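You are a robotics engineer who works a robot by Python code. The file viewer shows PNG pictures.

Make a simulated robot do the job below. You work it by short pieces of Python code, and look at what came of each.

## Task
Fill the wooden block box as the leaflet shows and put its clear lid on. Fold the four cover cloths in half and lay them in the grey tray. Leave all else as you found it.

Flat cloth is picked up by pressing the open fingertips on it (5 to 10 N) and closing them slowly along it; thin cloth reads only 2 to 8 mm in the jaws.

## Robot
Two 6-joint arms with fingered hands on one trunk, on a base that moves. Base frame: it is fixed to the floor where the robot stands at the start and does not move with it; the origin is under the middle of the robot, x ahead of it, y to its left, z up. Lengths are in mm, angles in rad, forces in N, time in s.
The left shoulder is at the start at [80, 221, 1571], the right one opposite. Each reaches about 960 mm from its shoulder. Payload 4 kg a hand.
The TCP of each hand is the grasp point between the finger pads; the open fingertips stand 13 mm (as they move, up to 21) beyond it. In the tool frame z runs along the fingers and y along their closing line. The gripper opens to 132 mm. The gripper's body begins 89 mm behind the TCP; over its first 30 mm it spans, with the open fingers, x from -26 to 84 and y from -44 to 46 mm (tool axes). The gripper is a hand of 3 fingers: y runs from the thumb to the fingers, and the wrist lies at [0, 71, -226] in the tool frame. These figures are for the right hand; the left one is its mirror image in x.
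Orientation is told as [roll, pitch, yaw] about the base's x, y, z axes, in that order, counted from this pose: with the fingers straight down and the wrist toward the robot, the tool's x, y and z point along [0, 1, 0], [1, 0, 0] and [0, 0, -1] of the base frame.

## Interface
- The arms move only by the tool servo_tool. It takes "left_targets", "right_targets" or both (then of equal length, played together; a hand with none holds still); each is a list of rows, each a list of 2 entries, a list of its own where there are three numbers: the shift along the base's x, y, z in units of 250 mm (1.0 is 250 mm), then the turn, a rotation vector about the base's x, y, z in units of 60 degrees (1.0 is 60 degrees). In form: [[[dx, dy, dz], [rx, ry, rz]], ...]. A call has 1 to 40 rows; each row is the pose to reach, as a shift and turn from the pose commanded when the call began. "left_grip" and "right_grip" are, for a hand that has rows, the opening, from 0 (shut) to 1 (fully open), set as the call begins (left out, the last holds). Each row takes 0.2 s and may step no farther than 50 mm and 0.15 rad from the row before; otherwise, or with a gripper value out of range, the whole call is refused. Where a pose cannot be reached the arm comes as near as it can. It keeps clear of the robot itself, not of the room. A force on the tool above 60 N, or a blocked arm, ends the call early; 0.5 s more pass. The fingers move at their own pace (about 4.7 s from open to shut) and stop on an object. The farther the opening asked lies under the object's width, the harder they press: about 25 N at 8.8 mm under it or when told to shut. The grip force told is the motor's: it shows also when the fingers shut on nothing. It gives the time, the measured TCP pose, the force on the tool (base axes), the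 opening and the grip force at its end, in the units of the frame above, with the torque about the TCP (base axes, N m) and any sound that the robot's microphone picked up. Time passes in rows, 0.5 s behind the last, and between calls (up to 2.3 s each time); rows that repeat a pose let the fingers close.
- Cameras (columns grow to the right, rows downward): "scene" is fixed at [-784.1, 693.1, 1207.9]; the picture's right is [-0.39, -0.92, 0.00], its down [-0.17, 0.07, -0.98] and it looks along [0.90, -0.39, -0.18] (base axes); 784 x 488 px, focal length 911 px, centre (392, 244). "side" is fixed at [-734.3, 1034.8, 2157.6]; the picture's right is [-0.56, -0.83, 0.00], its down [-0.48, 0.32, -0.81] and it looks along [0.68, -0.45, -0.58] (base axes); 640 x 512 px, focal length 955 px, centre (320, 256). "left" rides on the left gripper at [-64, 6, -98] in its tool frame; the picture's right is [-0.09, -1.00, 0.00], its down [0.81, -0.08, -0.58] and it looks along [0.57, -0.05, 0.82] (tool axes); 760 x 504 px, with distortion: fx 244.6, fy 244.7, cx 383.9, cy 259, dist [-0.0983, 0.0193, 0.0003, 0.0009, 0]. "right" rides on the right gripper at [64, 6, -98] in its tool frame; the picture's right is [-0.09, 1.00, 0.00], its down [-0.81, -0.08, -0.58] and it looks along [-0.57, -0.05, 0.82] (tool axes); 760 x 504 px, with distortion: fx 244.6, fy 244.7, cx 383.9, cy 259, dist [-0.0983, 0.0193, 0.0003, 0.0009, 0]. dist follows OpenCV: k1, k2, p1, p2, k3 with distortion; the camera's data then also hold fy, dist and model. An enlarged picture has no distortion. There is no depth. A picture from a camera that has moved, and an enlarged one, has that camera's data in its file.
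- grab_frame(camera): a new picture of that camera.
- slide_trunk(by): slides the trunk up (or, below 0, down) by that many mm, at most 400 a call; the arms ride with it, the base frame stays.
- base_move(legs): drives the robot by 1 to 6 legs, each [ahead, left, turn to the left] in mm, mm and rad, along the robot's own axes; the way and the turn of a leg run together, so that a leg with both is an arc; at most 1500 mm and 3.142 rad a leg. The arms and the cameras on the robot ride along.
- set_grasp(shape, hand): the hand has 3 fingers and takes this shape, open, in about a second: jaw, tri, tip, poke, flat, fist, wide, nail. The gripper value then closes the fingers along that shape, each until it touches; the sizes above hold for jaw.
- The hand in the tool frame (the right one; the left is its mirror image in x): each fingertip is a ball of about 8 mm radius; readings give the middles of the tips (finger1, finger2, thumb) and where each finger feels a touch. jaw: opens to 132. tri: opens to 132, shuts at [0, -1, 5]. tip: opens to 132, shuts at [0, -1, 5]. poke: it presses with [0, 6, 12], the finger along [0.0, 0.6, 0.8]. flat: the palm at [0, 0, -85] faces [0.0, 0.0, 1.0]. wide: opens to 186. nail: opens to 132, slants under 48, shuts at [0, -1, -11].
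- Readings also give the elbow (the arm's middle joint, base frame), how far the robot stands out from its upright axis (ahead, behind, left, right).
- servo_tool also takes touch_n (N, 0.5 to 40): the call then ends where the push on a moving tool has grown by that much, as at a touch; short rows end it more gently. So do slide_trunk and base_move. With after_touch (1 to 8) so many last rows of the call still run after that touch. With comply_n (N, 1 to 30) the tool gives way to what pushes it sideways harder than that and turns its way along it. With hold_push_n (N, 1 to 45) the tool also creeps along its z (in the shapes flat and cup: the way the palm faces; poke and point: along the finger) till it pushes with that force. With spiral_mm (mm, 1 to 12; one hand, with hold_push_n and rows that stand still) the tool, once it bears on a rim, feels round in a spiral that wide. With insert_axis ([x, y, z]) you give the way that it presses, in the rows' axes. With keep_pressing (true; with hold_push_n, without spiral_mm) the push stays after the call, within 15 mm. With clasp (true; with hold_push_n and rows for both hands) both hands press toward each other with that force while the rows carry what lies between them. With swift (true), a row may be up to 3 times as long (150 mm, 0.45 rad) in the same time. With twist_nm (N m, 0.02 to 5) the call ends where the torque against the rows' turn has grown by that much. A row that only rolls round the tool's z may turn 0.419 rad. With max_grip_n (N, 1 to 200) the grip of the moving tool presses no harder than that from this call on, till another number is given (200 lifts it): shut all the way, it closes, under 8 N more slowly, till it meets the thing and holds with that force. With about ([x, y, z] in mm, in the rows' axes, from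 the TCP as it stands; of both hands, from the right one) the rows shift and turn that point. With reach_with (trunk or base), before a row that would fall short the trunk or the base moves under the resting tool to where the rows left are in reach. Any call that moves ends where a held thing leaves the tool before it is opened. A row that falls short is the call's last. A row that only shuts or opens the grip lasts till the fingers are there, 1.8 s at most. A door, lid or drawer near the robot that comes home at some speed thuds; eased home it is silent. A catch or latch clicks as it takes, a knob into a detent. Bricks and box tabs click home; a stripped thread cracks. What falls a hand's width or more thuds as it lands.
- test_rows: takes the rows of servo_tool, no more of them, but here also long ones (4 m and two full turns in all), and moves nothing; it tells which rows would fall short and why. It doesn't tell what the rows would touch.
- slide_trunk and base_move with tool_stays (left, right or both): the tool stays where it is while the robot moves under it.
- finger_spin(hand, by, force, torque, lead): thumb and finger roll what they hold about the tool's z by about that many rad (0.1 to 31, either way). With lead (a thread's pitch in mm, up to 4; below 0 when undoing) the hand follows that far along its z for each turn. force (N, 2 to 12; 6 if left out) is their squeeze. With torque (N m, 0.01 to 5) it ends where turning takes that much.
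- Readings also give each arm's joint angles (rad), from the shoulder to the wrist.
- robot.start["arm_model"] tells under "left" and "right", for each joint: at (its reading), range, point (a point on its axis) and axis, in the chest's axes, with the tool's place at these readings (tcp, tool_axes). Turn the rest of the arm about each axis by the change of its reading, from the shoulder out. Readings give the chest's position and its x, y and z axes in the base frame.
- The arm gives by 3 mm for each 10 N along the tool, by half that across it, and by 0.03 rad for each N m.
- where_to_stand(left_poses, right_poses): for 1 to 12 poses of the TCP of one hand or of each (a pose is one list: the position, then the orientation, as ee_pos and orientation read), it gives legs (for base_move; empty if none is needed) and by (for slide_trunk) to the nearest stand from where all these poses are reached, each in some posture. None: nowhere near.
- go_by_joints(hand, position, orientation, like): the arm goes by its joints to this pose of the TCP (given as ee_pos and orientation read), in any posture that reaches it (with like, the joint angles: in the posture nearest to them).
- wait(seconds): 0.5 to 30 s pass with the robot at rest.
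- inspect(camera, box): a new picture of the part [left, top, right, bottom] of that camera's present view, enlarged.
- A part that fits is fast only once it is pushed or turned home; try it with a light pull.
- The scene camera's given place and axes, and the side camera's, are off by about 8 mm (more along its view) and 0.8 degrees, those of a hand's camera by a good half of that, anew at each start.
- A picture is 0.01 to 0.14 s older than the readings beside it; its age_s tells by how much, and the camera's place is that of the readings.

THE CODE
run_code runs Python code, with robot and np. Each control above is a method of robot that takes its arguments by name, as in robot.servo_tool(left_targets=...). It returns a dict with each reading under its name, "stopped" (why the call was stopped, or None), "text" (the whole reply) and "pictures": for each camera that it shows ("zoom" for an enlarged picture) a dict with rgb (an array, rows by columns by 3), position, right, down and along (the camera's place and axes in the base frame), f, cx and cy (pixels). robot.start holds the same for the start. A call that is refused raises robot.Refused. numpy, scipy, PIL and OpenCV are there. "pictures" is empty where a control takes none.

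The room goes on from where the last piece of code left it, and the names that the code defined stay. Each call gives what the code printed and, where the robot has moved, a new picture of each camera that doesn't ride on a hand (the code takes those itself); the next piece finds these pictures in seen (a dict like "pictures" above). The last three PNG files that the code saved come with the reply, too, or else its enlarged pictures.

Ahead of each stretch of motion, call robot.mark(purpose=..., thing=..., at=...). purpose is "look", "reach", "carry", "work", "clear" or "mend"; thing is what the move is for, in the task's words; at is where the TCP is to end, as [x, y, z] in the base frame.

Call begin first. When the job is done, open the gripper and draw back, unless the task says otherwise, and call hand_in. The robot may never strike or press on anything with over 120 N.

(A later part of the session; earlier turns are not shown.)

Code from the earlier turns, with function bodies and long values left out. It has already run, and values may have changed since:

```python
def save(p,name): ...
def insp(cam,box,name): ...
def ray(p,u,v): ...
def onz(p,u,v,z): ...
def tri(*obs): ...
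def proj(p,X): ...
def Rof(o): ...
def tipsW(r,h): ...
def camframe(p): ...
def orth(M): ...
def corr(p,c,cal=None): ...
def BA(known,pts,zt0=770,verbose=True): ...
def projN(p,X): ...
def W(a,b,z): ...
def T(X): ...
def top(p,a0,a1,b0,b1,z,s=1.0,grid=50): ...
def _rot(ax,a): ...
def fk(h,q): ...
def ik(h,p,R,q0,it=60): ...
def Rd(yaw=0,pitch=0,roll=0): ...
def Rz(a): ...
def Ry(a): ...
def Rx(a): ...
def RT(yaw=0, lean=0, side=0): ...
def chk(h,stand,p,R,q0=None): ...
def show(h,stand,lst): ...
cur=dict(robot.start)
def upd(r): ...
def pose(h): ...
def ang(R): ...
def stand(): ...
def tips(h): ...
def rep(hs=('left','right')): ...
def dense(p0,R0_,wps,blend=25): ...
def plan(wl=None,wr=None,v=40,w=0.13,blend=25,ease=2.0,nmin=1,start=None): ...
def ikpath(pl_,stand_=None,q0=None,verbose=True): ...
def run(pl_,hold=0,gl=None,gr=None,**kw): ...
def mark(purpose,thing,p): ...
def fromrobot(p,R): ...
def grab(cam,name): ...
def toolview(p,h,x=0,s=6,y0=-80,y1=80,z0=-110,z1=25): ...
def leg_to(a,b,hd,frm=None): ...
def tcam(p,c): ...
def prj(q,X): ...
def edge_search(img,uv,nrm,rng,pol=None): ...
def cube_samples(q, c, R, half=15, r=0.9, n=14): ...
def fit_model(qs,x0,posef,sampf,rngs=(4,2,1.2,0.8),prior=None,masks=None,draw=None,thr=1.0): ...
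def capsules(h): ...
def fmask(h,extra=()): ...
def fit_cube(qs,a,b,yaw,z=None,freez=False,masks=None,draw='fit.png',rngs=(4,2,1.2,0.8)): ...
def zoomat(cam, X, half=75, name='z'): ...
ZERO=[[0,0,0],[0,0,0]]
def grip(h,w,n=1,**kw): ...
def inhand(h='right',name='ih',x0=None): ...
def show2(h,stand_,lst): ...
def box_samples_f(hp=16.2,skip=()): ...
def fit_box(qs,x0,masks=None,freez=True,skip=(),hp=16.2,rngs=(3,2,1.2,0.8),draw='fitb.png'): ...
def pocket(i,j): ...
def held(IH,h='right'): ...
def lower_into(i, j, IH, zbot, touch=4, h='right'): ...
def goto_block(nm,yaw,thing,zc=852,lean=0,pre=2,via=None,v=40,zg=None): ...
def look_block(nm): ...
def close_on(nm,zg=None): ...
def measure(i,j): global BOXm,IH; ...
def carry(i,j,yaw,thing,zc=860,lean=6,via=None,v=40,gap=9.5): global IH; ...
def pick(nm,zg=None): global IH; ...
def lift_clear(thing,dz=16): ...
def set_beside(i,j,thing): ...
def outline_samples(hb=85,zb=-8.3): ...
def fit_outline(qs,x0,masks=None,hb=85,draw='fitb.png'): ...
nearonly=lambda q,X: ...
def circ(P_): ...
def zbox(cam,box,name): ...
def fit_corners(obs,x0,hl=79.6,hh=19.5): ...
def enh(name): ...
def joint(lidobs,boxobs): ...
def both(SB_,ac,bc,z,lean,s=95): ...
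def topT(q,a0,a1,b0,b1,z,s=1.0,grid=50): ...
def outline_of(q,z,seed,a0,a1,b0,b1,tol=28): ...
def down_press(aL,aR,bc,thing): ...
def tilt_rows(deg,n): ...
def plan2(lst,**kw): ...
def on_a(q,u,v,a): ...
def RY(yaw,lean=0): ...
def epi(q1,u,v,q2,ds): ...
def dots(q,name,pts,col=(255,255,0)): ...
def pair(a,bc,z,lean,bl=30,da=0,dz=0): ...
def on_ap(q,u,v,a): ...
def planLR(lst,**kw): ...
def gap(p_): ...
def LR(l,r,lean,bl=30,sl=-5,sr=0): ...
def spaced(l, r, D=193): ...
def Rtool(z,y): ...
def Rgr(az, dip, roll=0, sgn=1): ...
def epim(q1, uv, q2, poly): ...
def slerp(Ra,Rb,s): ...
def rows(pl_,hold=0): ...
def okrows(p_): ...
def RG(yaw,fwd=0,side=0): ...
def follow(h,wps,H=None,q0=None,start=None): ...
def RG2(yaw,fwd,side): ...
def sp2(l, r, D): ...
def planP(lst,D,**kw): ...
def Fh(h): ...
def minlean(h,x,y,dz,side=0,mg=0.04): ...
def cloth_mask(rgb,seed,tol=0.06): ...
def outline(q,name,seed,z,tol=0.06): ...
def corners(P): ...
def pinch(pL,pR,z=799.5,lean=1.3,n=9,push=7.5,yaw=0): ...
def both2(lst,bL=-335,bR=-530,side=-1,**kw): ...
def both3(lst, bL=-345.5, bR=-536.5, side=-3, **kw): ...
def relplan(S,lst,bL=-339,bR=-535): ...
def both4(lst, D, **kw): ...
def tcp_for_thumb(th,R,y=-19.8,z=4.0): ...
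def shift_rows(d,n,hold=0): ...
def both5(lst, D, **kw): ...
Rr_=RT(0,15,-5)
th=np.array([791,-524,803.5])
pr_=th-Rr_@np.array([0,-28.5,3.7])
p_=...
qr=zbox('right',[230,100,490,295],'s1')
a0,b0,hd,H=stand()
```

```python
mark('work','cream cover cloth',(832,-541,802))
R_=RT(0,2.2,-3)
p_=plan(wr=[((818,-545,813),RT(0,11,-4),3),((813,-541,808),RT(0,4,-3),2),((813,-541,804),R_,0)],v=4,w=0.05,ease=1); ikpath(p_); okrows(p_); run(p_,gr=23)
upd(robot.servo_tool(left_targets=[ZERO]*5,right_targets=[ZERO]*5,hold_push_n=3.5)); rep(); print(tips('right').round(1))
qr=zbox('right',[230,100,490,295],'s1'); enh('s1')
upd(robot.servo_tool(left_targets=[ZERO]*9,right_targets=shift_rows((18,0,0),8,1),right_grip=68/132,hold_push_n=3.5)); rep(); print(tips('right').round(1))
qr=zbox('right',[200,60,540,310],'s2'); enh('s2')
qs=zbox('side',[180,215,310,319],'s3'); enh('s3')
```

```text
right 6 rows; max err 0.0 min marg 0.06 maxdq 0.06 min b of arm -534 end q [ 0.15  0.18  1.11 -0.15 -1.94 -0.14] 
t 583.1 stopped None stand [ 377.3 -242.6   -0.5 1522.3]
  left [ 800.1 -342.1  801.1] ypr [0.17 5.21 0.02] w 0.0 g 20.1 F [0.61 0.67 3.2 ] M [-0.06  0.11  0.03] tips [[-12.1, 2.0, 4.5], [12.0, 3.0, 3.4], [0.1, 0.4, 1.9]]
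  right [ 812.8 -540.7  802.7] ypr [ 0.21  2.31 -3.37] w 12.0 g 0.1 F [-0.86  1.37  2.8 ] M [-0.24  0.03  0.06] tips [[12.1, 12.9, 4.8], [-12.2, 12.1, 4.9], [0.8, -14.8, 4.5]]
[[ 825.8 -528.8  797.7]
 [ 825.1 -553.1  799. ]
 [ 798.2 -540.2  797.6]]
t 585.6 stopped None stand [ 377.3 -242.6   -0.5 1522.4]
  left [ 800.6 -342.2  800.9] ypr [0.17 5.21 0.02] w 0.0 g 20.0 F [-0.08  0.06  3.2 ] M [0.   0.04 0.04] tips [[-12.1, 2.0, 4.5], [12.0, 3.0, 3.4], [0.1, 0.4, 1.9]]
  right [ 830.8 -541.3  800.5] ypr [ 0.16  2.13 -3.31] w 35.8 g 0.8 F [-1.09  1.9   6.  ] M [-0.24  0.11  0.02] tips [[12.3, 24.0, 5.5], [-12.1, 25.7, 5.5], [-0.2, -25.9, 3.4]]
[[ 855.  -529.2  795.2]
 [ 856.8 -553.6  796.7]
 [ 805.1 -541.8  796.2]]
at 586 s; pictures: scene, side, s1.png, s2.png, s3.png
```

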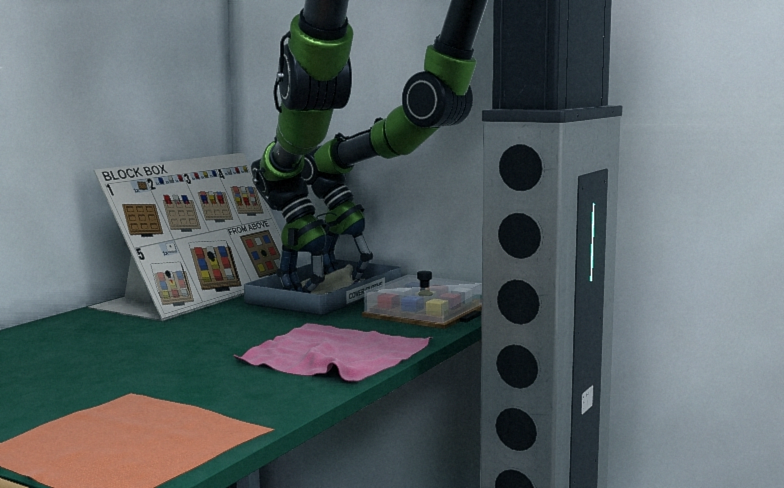

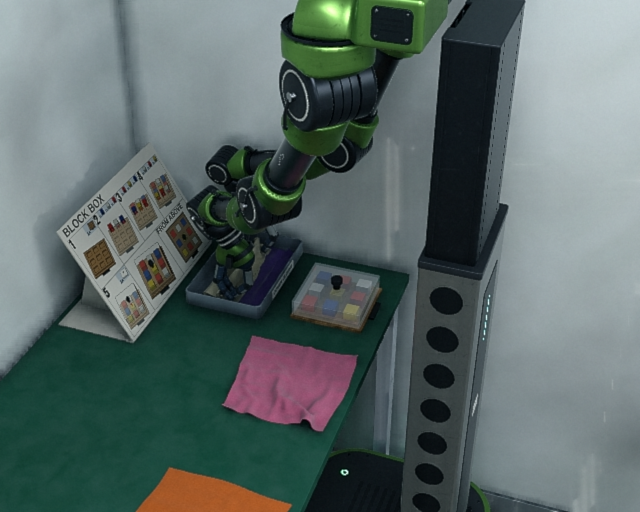

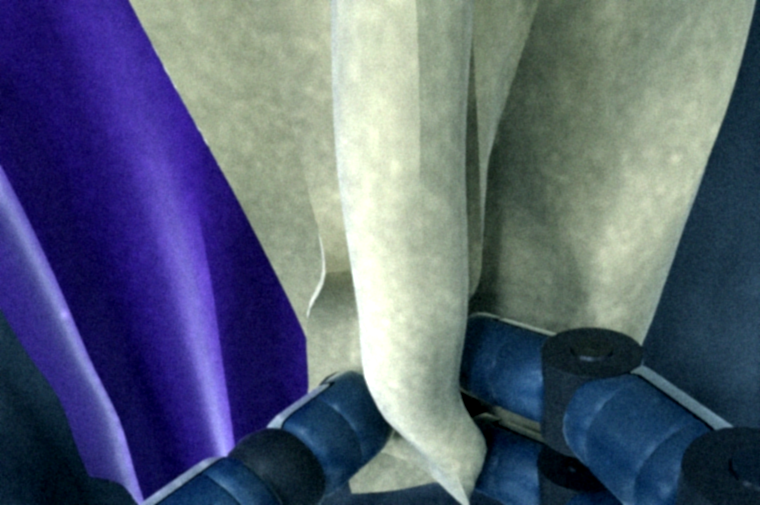

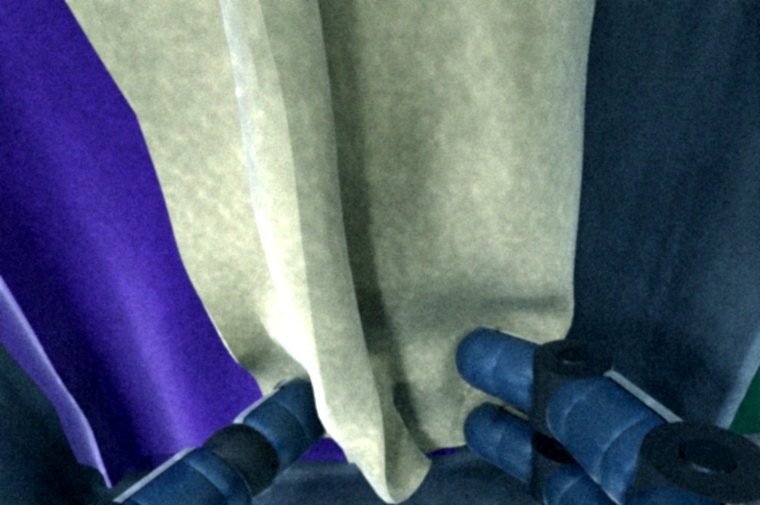

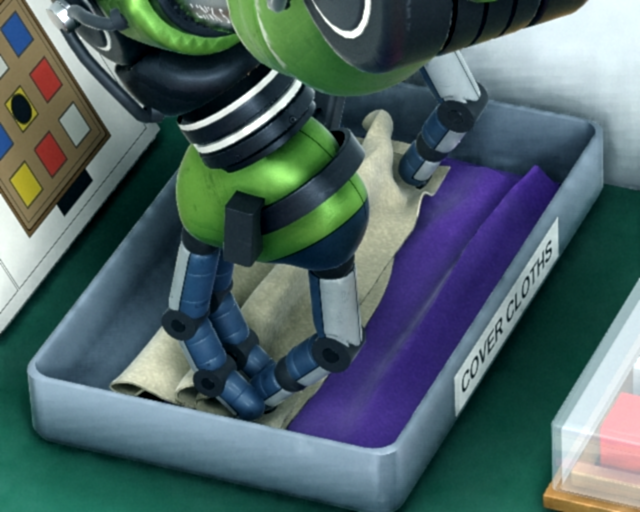

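```python
mark('mend','cream cover cloth',(820,-535,806))
wl=[((805,-345,825),RT(0,9,-3),8),((822,-355,838),RT(0,12,-7),0)]
wr=[((829,-540,822),RT(0,7,-2),8),((824,-536,840),RT(0,11,-2),0)]
p_=plan(wl=wl,wr=wr,v=12); gap(p_); ikpath(p_); okrows(p_); run(p_,gl=28,gr=34); rep()
qs=zbox('side',[190,225,300,313],'s1'); enh('s1')
ql=zbox('left',[270,80,540,280],'s2'); enh('s2')
qr=zbox('right',[230,80,500,280],'s3'); enh('s3')
qc=zbox('scene',[285,255,385,318],'s4'); enh('s4')
```

```text
gap [201. 199. 196. 188. 183. 181.]
left 6 rows; max err 0.0 min marg 0.32 maxdq 0.11 min b of arm -341 end q [-0.66  0.35  1.    0.39 -1.67  0.61] 
right 6 rows; max err 0.0 min marg 0.06 maxdq 0.10 min b of arm -534 end q [ 0.15  0.07  1.39 -0.12 -1.95 -0.17] 
t 587.1 stopped stopped in row 5 (right hand): the held thing left the tool; the commanded pose is now the measured one stand [ 377.3 -242.5   -0.5 1522.3]
  left [ 818.5 -352.8  835.1] ypr [-0.22 11.33 -6.  ] w 26.9 g 0.1 F [ 0.02 -0.14 -0.1 ] M [ 0.   -0.01  0.02] tips [[-12.1, 22.0, 5.6], [12.4, 22.1, 4.7], [-0.3, -23.0, 3.4]]
  right [ 824.8 -536.5  834.3] ypr [-0.23 10.2  -1.62] w 36.2 g 0.1 F [-0.04  1.64 -1.  ] M [-0.27  0.   -0.02] tips [[12.0, 25.4, 4.9], [-12.1, 25.7, 5.5], [-0.2, -25.9, 3.4]]
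at 587 s; pictures: scene, side, s2.png, s3.png, s4.png
```

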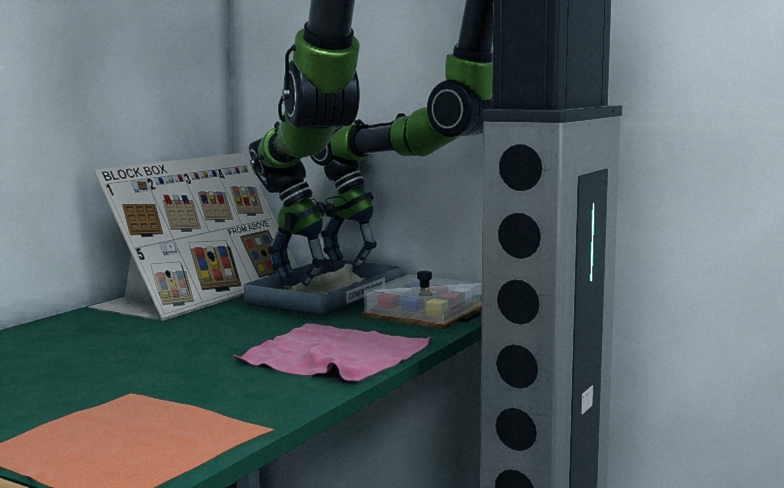

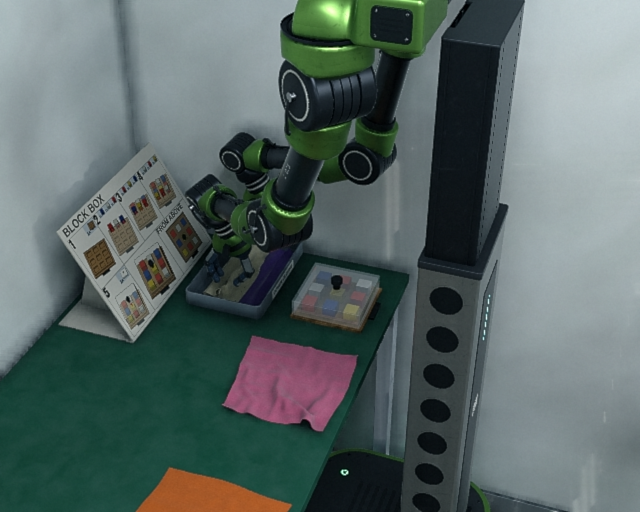

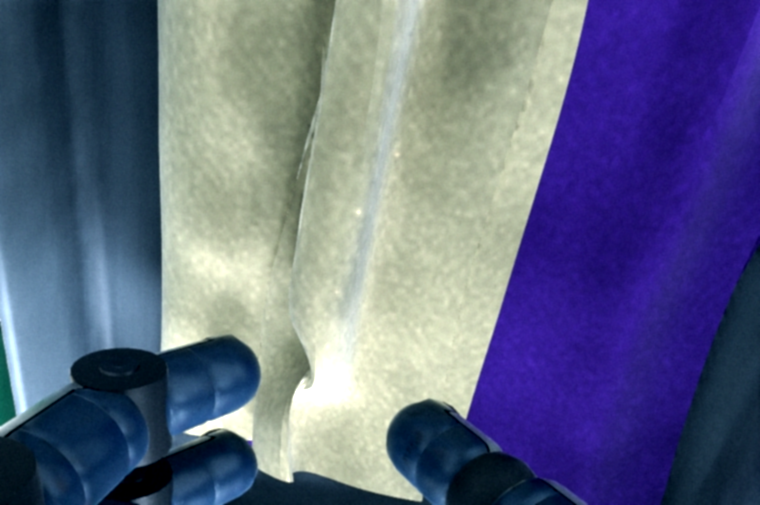

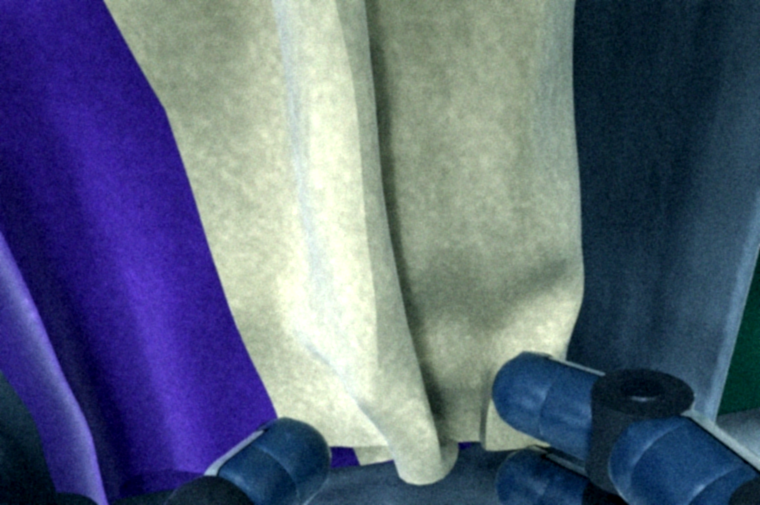

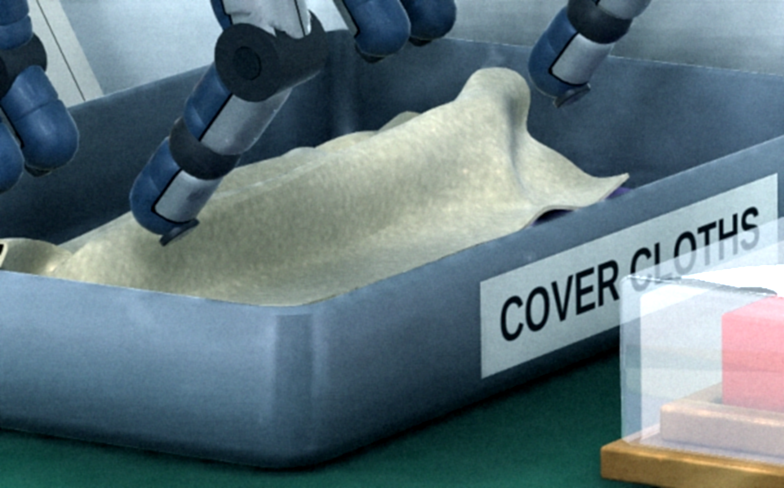

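```python
print('R loop',[onz(qr,*uv,812).round(0)[:2] for uv in [(370,0),(385,200),(430,400),(460,450)]],'R fold',[onz(qr,*uv,797).round(0)[:2] for uv in [(575,0),(583,290)]],'R edge',[onz(qr,*uv,794).round(0)[:2] for uv in [(165,110),(275,410)]])
print('L loop',[onz(ql,*uv,808).round(0)[:2] for uv in [(333,0),(292,300),(258,420)]],'L fold',[onz(ql,*uv,797).round(0)[:2] for uv in [(158,0),(162,330)]],'L edge',[onz(ql,*uv,793).round(0)[:2] for uv in [(585,0),(468,415)]])
qq={'left':np.array(cur['left_joint angles']),'right':np.array(cur['right_joint angles'])}
for sd,ln in ((-10,3),(-12,3),(-14,3.5),(-16,4)):
    pp={'left':[(np.array([824,-360,806.]),RT(0,ln,sd)),(np.array([824,-360,799.]),RT(0,ln,sd)),(np.array([840,-360,797.]),RT(0,ln,sd))]}
    print(sd,ln); ikpath(pp,None,qq)
```

```text
R loop [array([ 828., -462.]), array([ 826., -492.]), array([ 831., -537.]), array([ 838., -553.])] R fold [array([ 868., -465.]), array([ 874., -522.])] R edge [array([ 788., -475.]), array([ 792., -543.])]
L loop [array([ 831., -432.]), array([ 834., -375.]), array([ 841., -341.])] L fold [array([ 871., -431.]), array([ 872., -358.])] L edge [array([ 784., -439.]), array([ 785., -347.])]
-10 3
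left 3 rows; max err 10.9 min marg 0.34 maxdq 0.49 min b of arm -330 end q [-0.59  0.64  0.37  0.47 -1.51  0.39] [ 0.  0. 11.]
-12 3
left 3 rows; max err 7.6 min marg 0.01 maxdq 0.45 min b of arm -324 end q [-0.58  0.78  0.05  0.5  -1.34  0.27] [0. 0. 8.]
-14 3.5
left 3 rows; max err 4.9 min marg 0.01 maxdq 0.46 min b of arm -318 end q [-0.57  0.78  0.05  0.52 -1.33  0.23] [0. 0. 5.]
-16 4
left 3 rows; max err 0.0 min marg 0.23 maxdq 0.35 min b of arm -312 end q [-0.56  0.67  0.26  0.54 -1.41  0.25]
at 587 s; pictures: none, as the robot has not moved
```

```python
a0,b0,hd,H=stand()
RL_,RR_=RT(0,4,-14),RT(0,3,-5)
pp={'left':[(np.array([825,-360,806.]),RL_),(np.array([825,-360,799.]),RL_),(np.array([841,-360,797.]),RL_)],'right':[(np.array([819,-538,806.]),RR_),(np.array([819,-538,799.]),RR_),(np.array([838,-538,798.]),RR_)]}
ok,_=ikpath(pp,(a0,b0,hd,H-11),qq); assert ok
mark('work','cream cover cloth',(837,-538,801))
upd(robot.slide_trunk(by=-11))
p_=plan(wl=[((825,-360,807),RL_,0)],wr=[((819,-538,805),RR_,0)],v=6,w=0.05,ease=1); ikpath(p_); okrows(p_); run(p_,gl=40,gr=34)
upd(robot.servo_tool(left_targets=[ZERO]*5,right_targets=[ZERO]*5,hold_push_n=3)); rep(); print(tips('left').round(1),tips('right').round(1))
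ql=zbox('left',[270,120,540,300],'s2'); enh('s2')
qr=zbox('right',[230,120,500,300],'s3'); enh('s3')
```

```text
left 3 rows; max err 0.0 min marg 0.39 maxdq 0.29 min b of arm -318 end q [-0.57  0.59  0.46  0.51 -1.52  0.35] 
right 3 rows; max err 0.0 min marg 0.03 maxdq 0.19 min b of arm -523 end q [ 0.11  0.24  1.05 -0.15 -1.93 -0.1 ] 
left 5 rows; max err 0.0 min marg 0.33 maxdq 0.08 min b of arm -333 end q [-0.58  0.47  0.71  0.51 -1.63  0.42] 
right 5 rows; max err 0.0 min marg 0.04 maxdq 0.05 min b of arm -531 end q [ 0.12  0.17  1.17 -0.16 -1.97 -0.11] 
t 591.2 stopped None stand [ 377.3 -242.5   -0.5 1511. ]
  left [ 825.  -360.3  803.5] ypr [  0.05   4.03 -14.06] w 39.4 g 0.1 F [0.42 1.43 2.3 ] M [-0.12  0.07  0.02] tips [[-12.3, 27.4, 5.5], [12.1, 28.0, 5.2], [0.2, -29.4, 4.4]]
  right [ 818.9 -538.   801.8] ypr [ 0.2   2.95 -5.08] w 34.1 g 0.0 F [-0.42  1.29  3.4 ] M [-0.19  0.06  0.02] tips [[12.0, 25.4, 4.9], [-12.1, 25.7, 5.5], [-0.4, -25.8, 3.9]]
[[ 852.8 -373.   803. ]
 [ 853.3 -349.3  797.4]
 [ 796.  -361.7  797.2]] [[ 844.5 -526.2  797.2]
 [ 844.9 -550.3  798.7]
 [ 793.4 -538.9  796.6]]
at 591 s; pictures: scene, side, s2.png, s3.png
```

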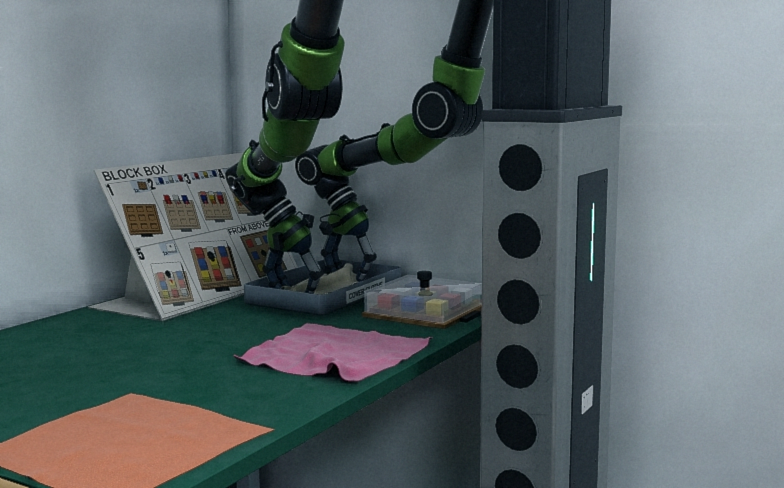

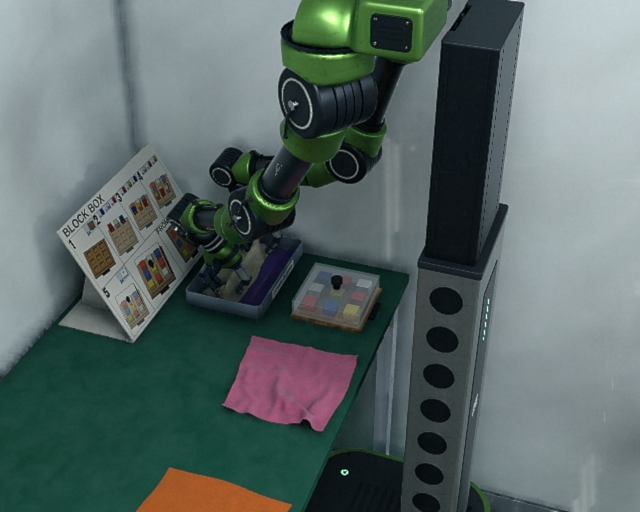

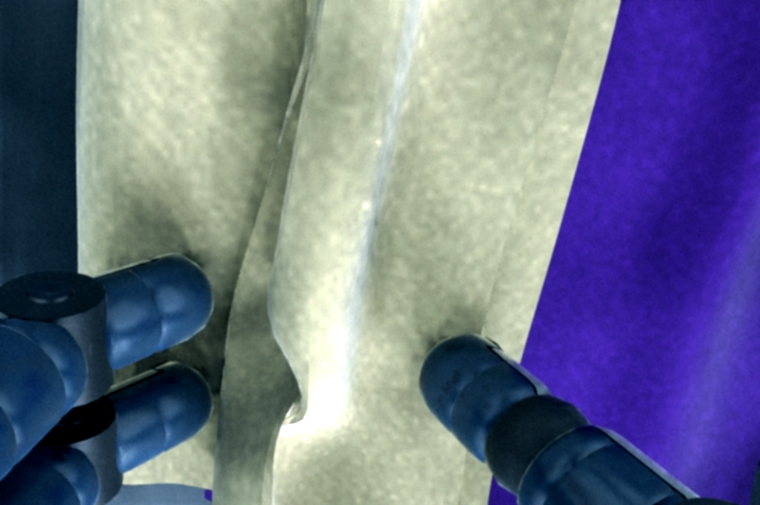

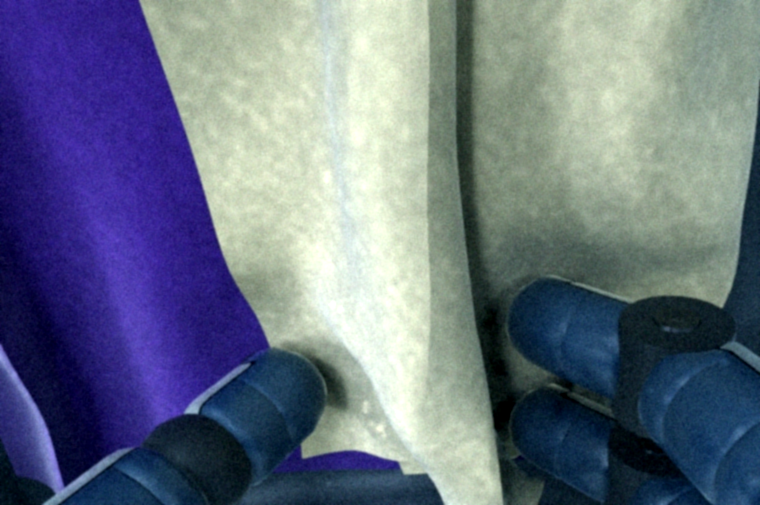

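```python
rep(('left','right'))
```

```text
t 591.2 stopped None stand [ 377.3 -242.5   -0.5 1511. ]
  left [ 825.  -360.3  803.5] ypr [  0.05   4.03 -14.06] w 39.4 g 0.1 F [0.42 1.43 2.3 ] M [-0.12  0.07  0.02] tips [[-12.3, 27.4, 5.5], [12.1, 28.0, 5.2], [0.2, -29.4, 4.4]]
  right [ 818.9 -538.   801.8] ypr [ 0.2   2.95 -5.08] w 34.1 g 0.0 F [-0.42  1.29  3.4 ] M [-0.19  0.06  0.02] tips [[12.0, 25.4, 4.9], [-12.1, 25.7, 5.5], [-0.4, -25.8, 3.9]]
at 591 s; pictures: none, as the robot has not moved
```

```python
q1=zbox('side',[180,215,310,319],'s1'); q2=zbox('left',[200,40,600,320],'s2'); q3=zbox('right',[170,40,570,320],'s3')
print(tips('left').round(1),tips('right').round(1))
```

```text
[[ 852.8 -373.   803. ]
 [ 853.3 -349.3  797.4]
 [ 796.  -361.7  797.2]] [[ 844.5 -526.2  797.2]
 [ 844.9 -550.3  798.7]
 [ 793.4 -538.9  796.6]]
at 591 s; pictures: s1.png, s2.png, s3.png
```

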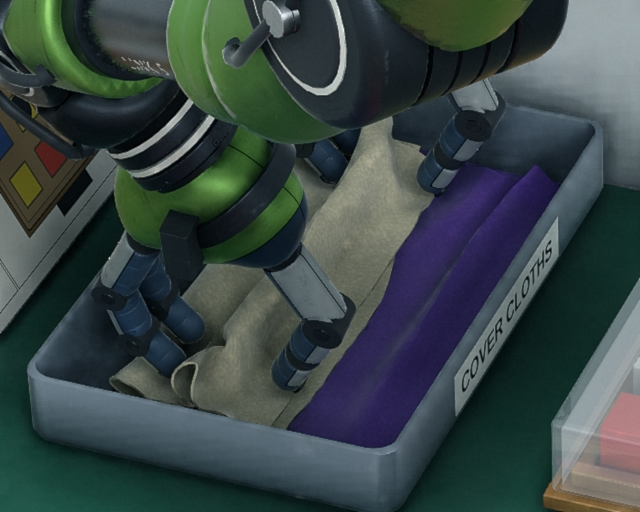

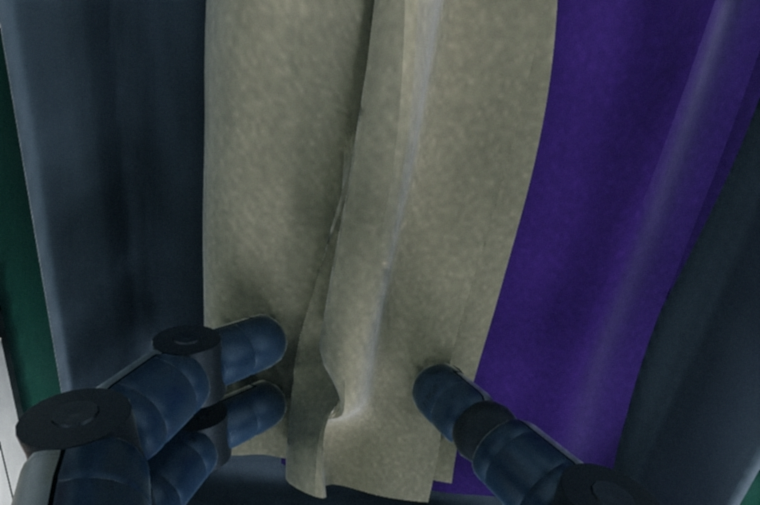

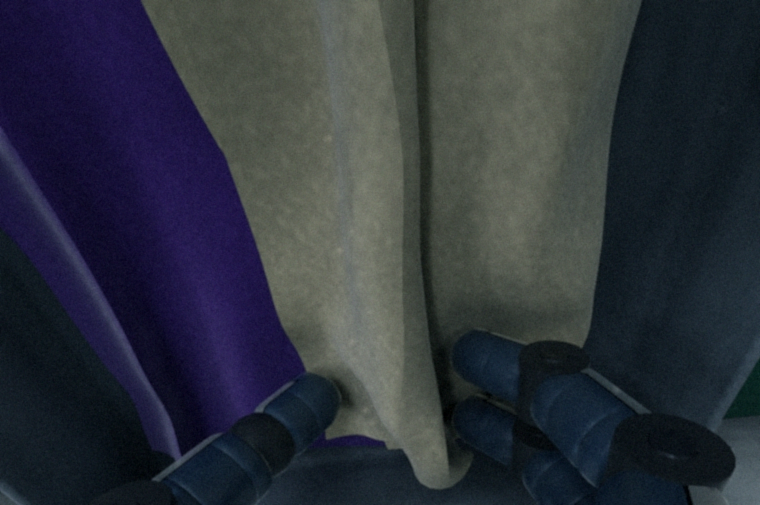

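```python
mark('work','cream cover cloth',(838,-360,803))
rl=[ZERO]*2+shift_rows((12,0,0),7,1); rr=[ZERO]*2+shift_rows((15,0,0),7,1)
upd(robot.servo_tool(left_targets=rl,right_targets=rr,left_grip=80/132,right_grip=80/132,hold_push_n=3))
rep(); print(tips('left').round(1),tips('right').round(1))
q1=zbox('side',[180,215,310,319],'s1'); q2=zbox('left',[200,40,600,320],'s2'); q3=zbox('right',[170,40,570,320],'s3')
```

```text
t 594.0 stopped None stand [ 377.3 -242.5   -0.5 1510.9]
  left [ 837.  -361.2  802.8] ypr [  0.14   3.93 -14.05] w 47.9 g 0.3 F [-0.69  0.75  0.9 ] M [-0.14  0.04  0.04] tips [[-12.7, 29.1, 5.5], [11.6, 29.8, 5.4], [0.7, -36.1, 4.0]]
  right [ 834.3 -537.5  800.5] ypr [ 0.21  2.84 -5.08] w 47.6 g 0.4 F [-1.96  1.05  2.  ] M [-0.2   0.03  0.02] tips [[11.4, 28.2, 4.3], [-12.6, 32.7, 4.5], [-0.4, -35.1, 3.0]]
[[ 866.4 -374.3  802.5]
 [ 867.1 -350.7  796.7]
 [ 801.3 -362.1  796.4]] [[ 862.7 -526.3  796.6]
 [ 867.2 -550.2  798.7]
 [ 799.4 -538.5  795.8]]
at 594 s; pictures: scene, side, s1.png, s2.png, s3.png
```

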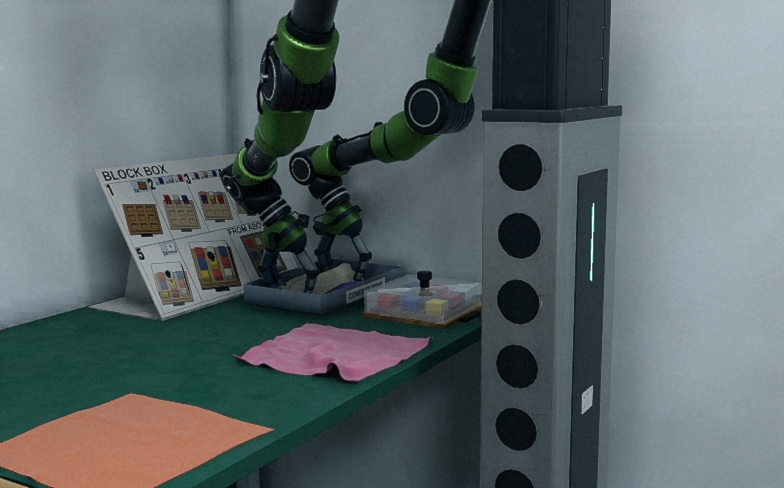

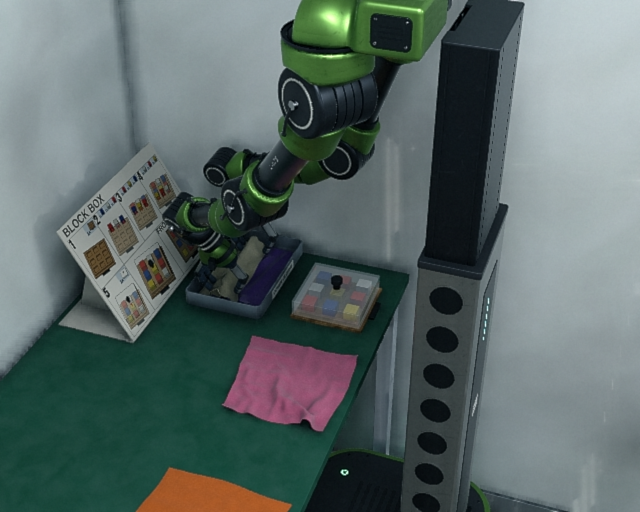

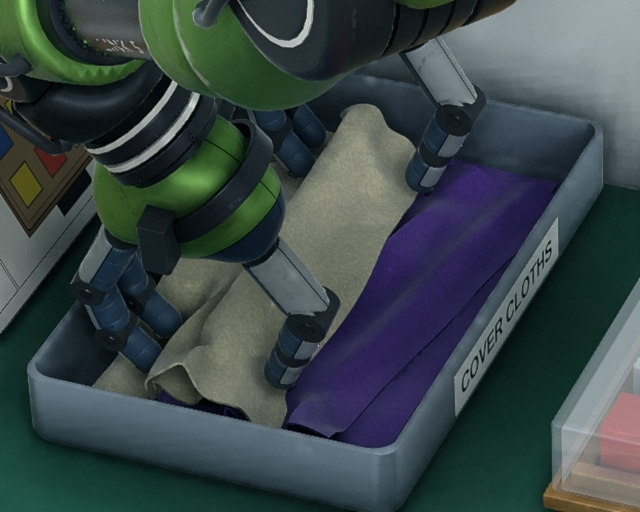

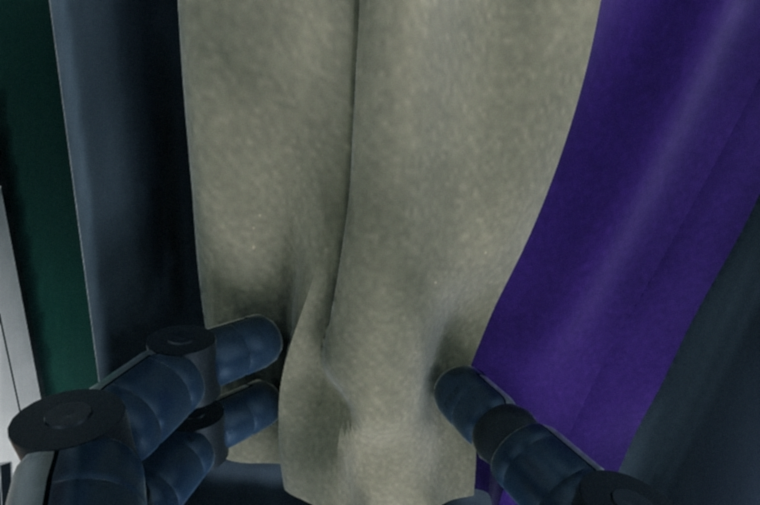

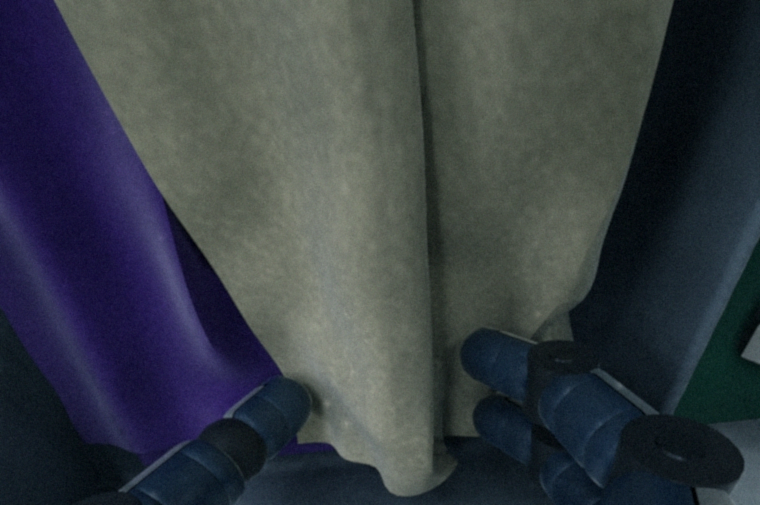

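```python
for uv in [(180,20),(195,230),(205,320),(228,460),(600,10),(540,220),(478,360),(470,495),(100,330),(55,10)]:
    print('L',uv,onz(q2,*uv,792).round(0))
for uv in [(670,10),(600,250),(585,305),(572,340),(55,10),(165,200),(280,375),(298,440)]:
    print('R',uv,onz(q3,*uv,792).round(0))
for uv in [(335,440),(290,425),(555,182),(450,160),(400,445),(460,315)]:
    print('S',uv,onz(q1,*uv,789).round(0))
q4=zbox('scene',[250,225,390,312],'s4')
```

```text
L (180, 20) [ 891. -451.  792.]
L (195, 230) [ 888. -402.  792.]
L (205, 320) [ 886. -375.  792.]
L (228, 460) [ 879. -325.  792.]
L (600, 10) [ 788. -463.  792.]
L (540, 220) [ 789. -416.  792.]
L (478, 360) [ 797. -373.  792.]
L (470, 495) [ 788. -322.  792.]
L (100, 330) [ 921. -368.  792.]
L (55, 10) [ 923. -449.  792.]
R (670, 10) [ 891. -458.  792.]
R (600, 250) [ 888. -500.  792.]
R (585, 305) [ 888. -515.  792.]
R (572, 340) [ 887. -527.  792.]
R (55, 10) [ 784. -450.  792.]
R (165, 200) [ 788. -480.  792.]
R (280, 375) [ 799. -530.  792.]
R (298, 440) [ 798. -558.  792.]
S (335, 440) [ 759. -331.  789.]
S (290, 425) [ 784. -334.  789.]
S (555, 182) [ 738. -565.  789.]
S (450, 160) [ 796. -565.  789.]
S (400, 445) [ 729. -338.  789.]
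S (460, 315) [ 741. -443.  789.]
at 594 s; pictures: s4.png
```

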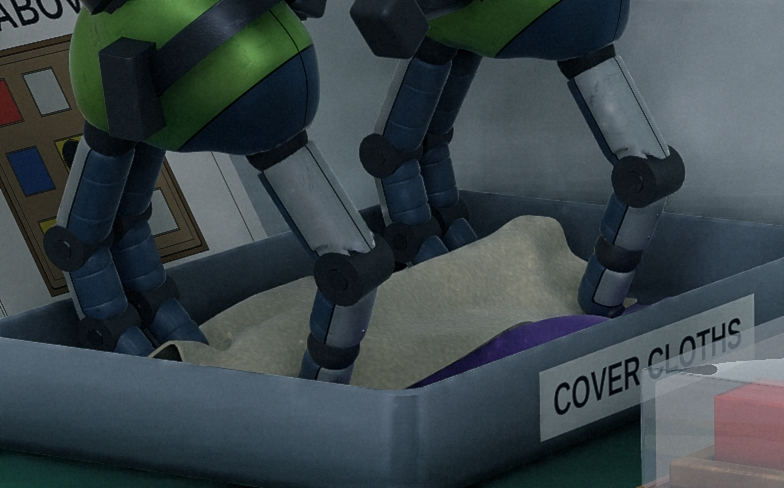

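```python
mark('clear','cream cover cloth',(838,-361,835))
pl,Rl=pose('left'); pr,Rr=pose('right')
rl=[ZERO]*3+shift_rows((0,0,34),4,0); rr=[ZERO]*3+shift_rows((0,0,36),4,0)
upd(robot.servo_tool(left_targets=rl,right_targets=rr,left_grip=48/132,right_grip=48/132))
rep(); print(tips('left').round(1),tips('right').round(1))
q1=zbox('side',[180,215,310,319],'s1'); q2=zbox('left',[160,40,640,360],'s2'); q3=zbox('right',[130,40,610,360],'s3')
```

```text
t 595.9 stopped None stand [ 377.3 -242.5   -0.5 1510.9]
  left [ 836.9 -360.8  827.3] ypr [  0.06   4.03 -13.94] w 47.6 g 0.0 F [ 0.81  0.77 -0.3 ] M [-0.13  0.11 -0.02] tips [[-11.7, 31.7, 5.5], [12.9, 32.0, 4.2], [-0.4, -33.3, 3.5]]
  right [ 834.5 -537.9  819.9] ypr [ 0.19  3.01 -5.08] w 47.6 g 0.1 F [-0.01  1.   -1.  ] M [-0.19  0.03  0.01] tips [[12.5, 32.1, 5.1], [-12.6, 32.7, 4.5], [-0.5, -33.3, 4.2]]
[[ 868.9 -372.9  826.9]
 [ 869.1 -348.7  822.3]
 [ 803.9 -362.7  821.7]] [[ 866.8 -525.7  815.4]
 [ 867.5 -550.6  818.2]
 [ 801.5 -539.1  814. ]]
at 596 s; pictures: scene, side, s1.png, s2.png, s3.png
```

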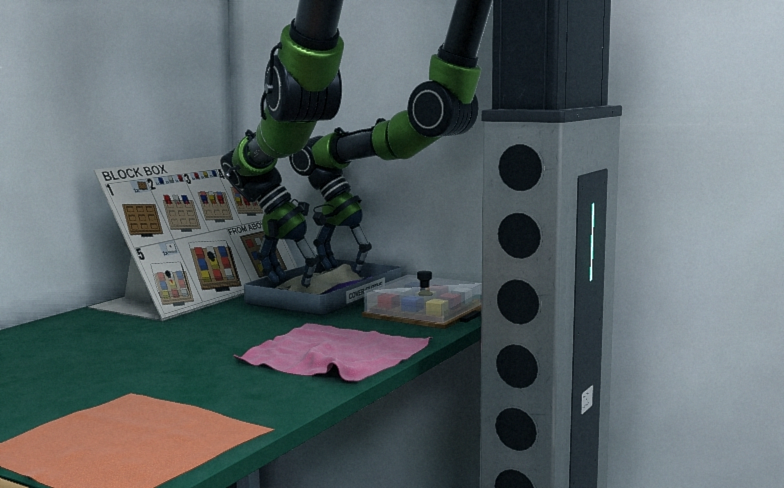

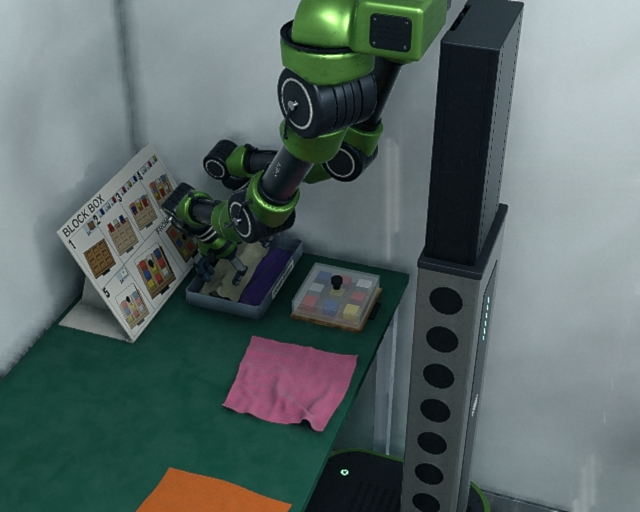

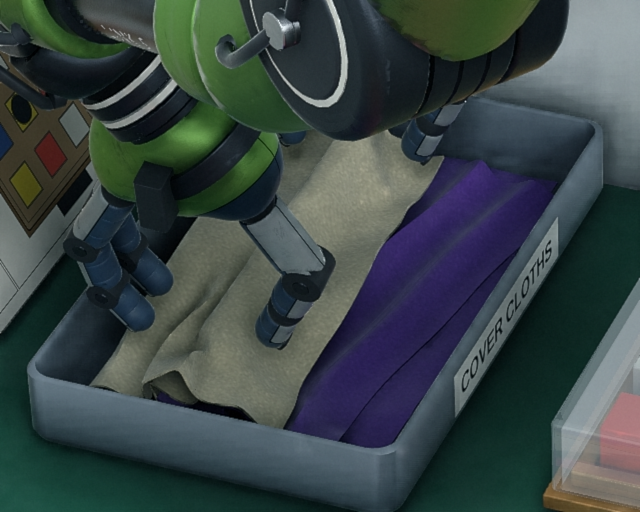

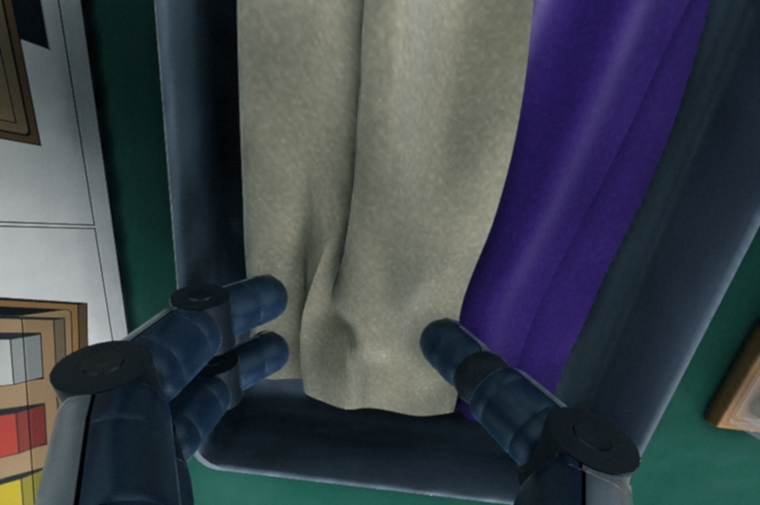

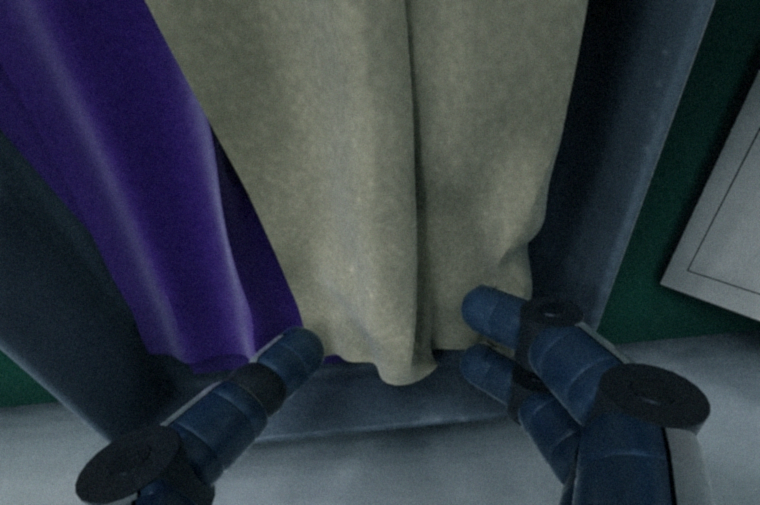

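```python
for uv in [(340,440),(400,375),(460,305),(520,240),(555,182),(485,162),(440,157),(395,445)]:
    print('S',uv,onz(q1,*uv,789).round(0))
for uv in [(530,370),(580,240),(640,110),(690,10),(557,395),(610,260),(705,20)]:
    print('L',uv,onz(q2,*uv,789).round(0))
for uv in [(148,350),(195,372),(252,355),(100,250),(10,110)]:
    print('R',uv,onz(q3,*uv,789).round(0))
print(tri((q1,485,162),(q3,252,357)))
q4=zbox('scene',[250,225,390,312],'s4')
q5=zbox('side',[215,240,300,315],'s5'); enh('s5')
q6=zbox('left',[380,60,600,340],'s6'); enh('s6')
```

```text
S (340, 440) [ 757. -332.  789.]
S (400, 375) [ 750. -388.  789.]
S (460, 305) [ 744. -451.  789.]
S (520, 240) [ 736. -512.  789.]
S (555, 182) [ 738. -565.  789.]
S (485, 162) [ 778. -570.  789.]
S (440, 157) [ 802. -566.  789.]
S (395, 445) [ 731. -337.  789.]
L (530, 370) [ 751. -343.  789.]
L (580, 240) [ 748. -403.  789.]
L (640, 110) [ 743. -450.  789.]
L (690, 10) [ 738. -479.  789.]
L (557, 395) [ 734. -331.  789.]
L (610, 260) [ 733. -397.  789.]
L (705, 20) [ 732. -477.  789.]
R (148, 350) [ 725. -551.  789.]
R (195, 372) [ 739. -566.  789.]
R (252, 355) [ 768. -559.  789.]
R (100, 250) [ 734. -505.  789.]
R (10, 110) [ 736. -465.  789.]
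(array([ 772.43, -553.84,  799.01]), [1.6, 1.6])
at 596 s; pictures: s4.png, s5.png, s6.png
```

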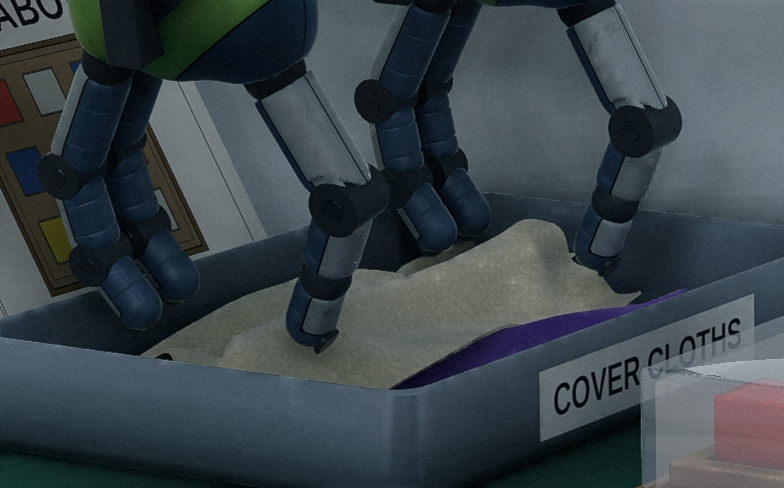

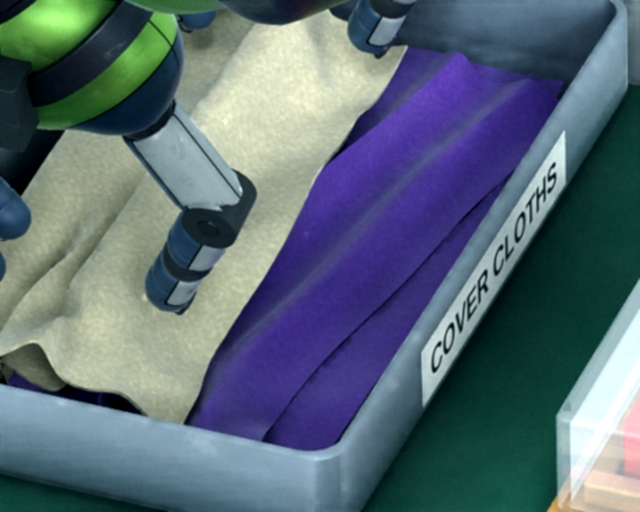

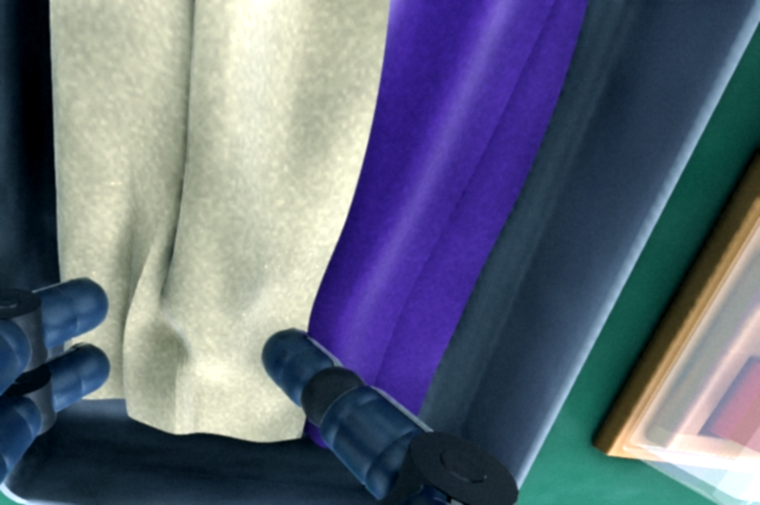

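```python
mark('reach','cream cover cloth',(844,-361,804))
p_=plan(wl=[((842,-361,822),RT(0,4,-14),8),((844,-361,804.5),RT(0,4,-14),0)],wr=[((843,-538,817),RT(0,4,-5),8),((845.5,-538,802.5),RT(0,3,-5),0)],v=10)
ikpath(p_)
run(p_,0,gl=40,gr=40); rep(); print(tips('left').round(1),tips('right').round(1))
q1=zbox('side',[180,215,310,319],'s1'); q2=zbox('left',[200,80,600,360],'s2'); q3=zbox('right',[170,80,570,360],'s3')
```

```text
left 5 rows; max err 0.0 min marg 0.33 maxdq 0.08 min b of arm -319 end q [-0.57  0.57  0.52  0.51 -1.56  0.37] 
right 5 rows; max err 0.0 min marg 0.01 maxdq 0.05 min b of arm -523 end q [ 0.11  0.26  1.04 -0.15 -1.93 -0.1 ] 
t 597.4 stopped None stand [ 377.3 -242.6   -0.5 1510.9]
  left [ 844.5 -360.9  805.4] ypr [  0.06   4.03 -13.94] w 39.8 g 0.0 F [0.38 0.35 1.  ] M [-0.03  0.04  0.01] tips [[-12.0, 28.0, 5.8], [11.1, 28.8, 4.6], [0.2, -28.8, 4.2]]
  right [ 846.2 -538.4  802.8] ypr [-0.21  3.2  -4.7 ] w 39.6 g 0.0 F [ 0.22  1.32 -0.5 ] M [-0.23  0.08  0.02] tips [[11.9, 28.2, 5.3], [-11.5, 28.8, 4.9], [0.0, -29.0, 4.1]]
[[ 872.8 -373.5  804.6]
 [ 873.5 -350.7  800.2]
 [ 816.  -362.3  799.3]] [[ 874.7 -526.9  798.1]
 [ 875.2 -550.2  800.5]
 [ 817.5 -538.8  797.1]]
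at 597 s; pictures: scene, side, s1.png, s2.png, s3.png
```

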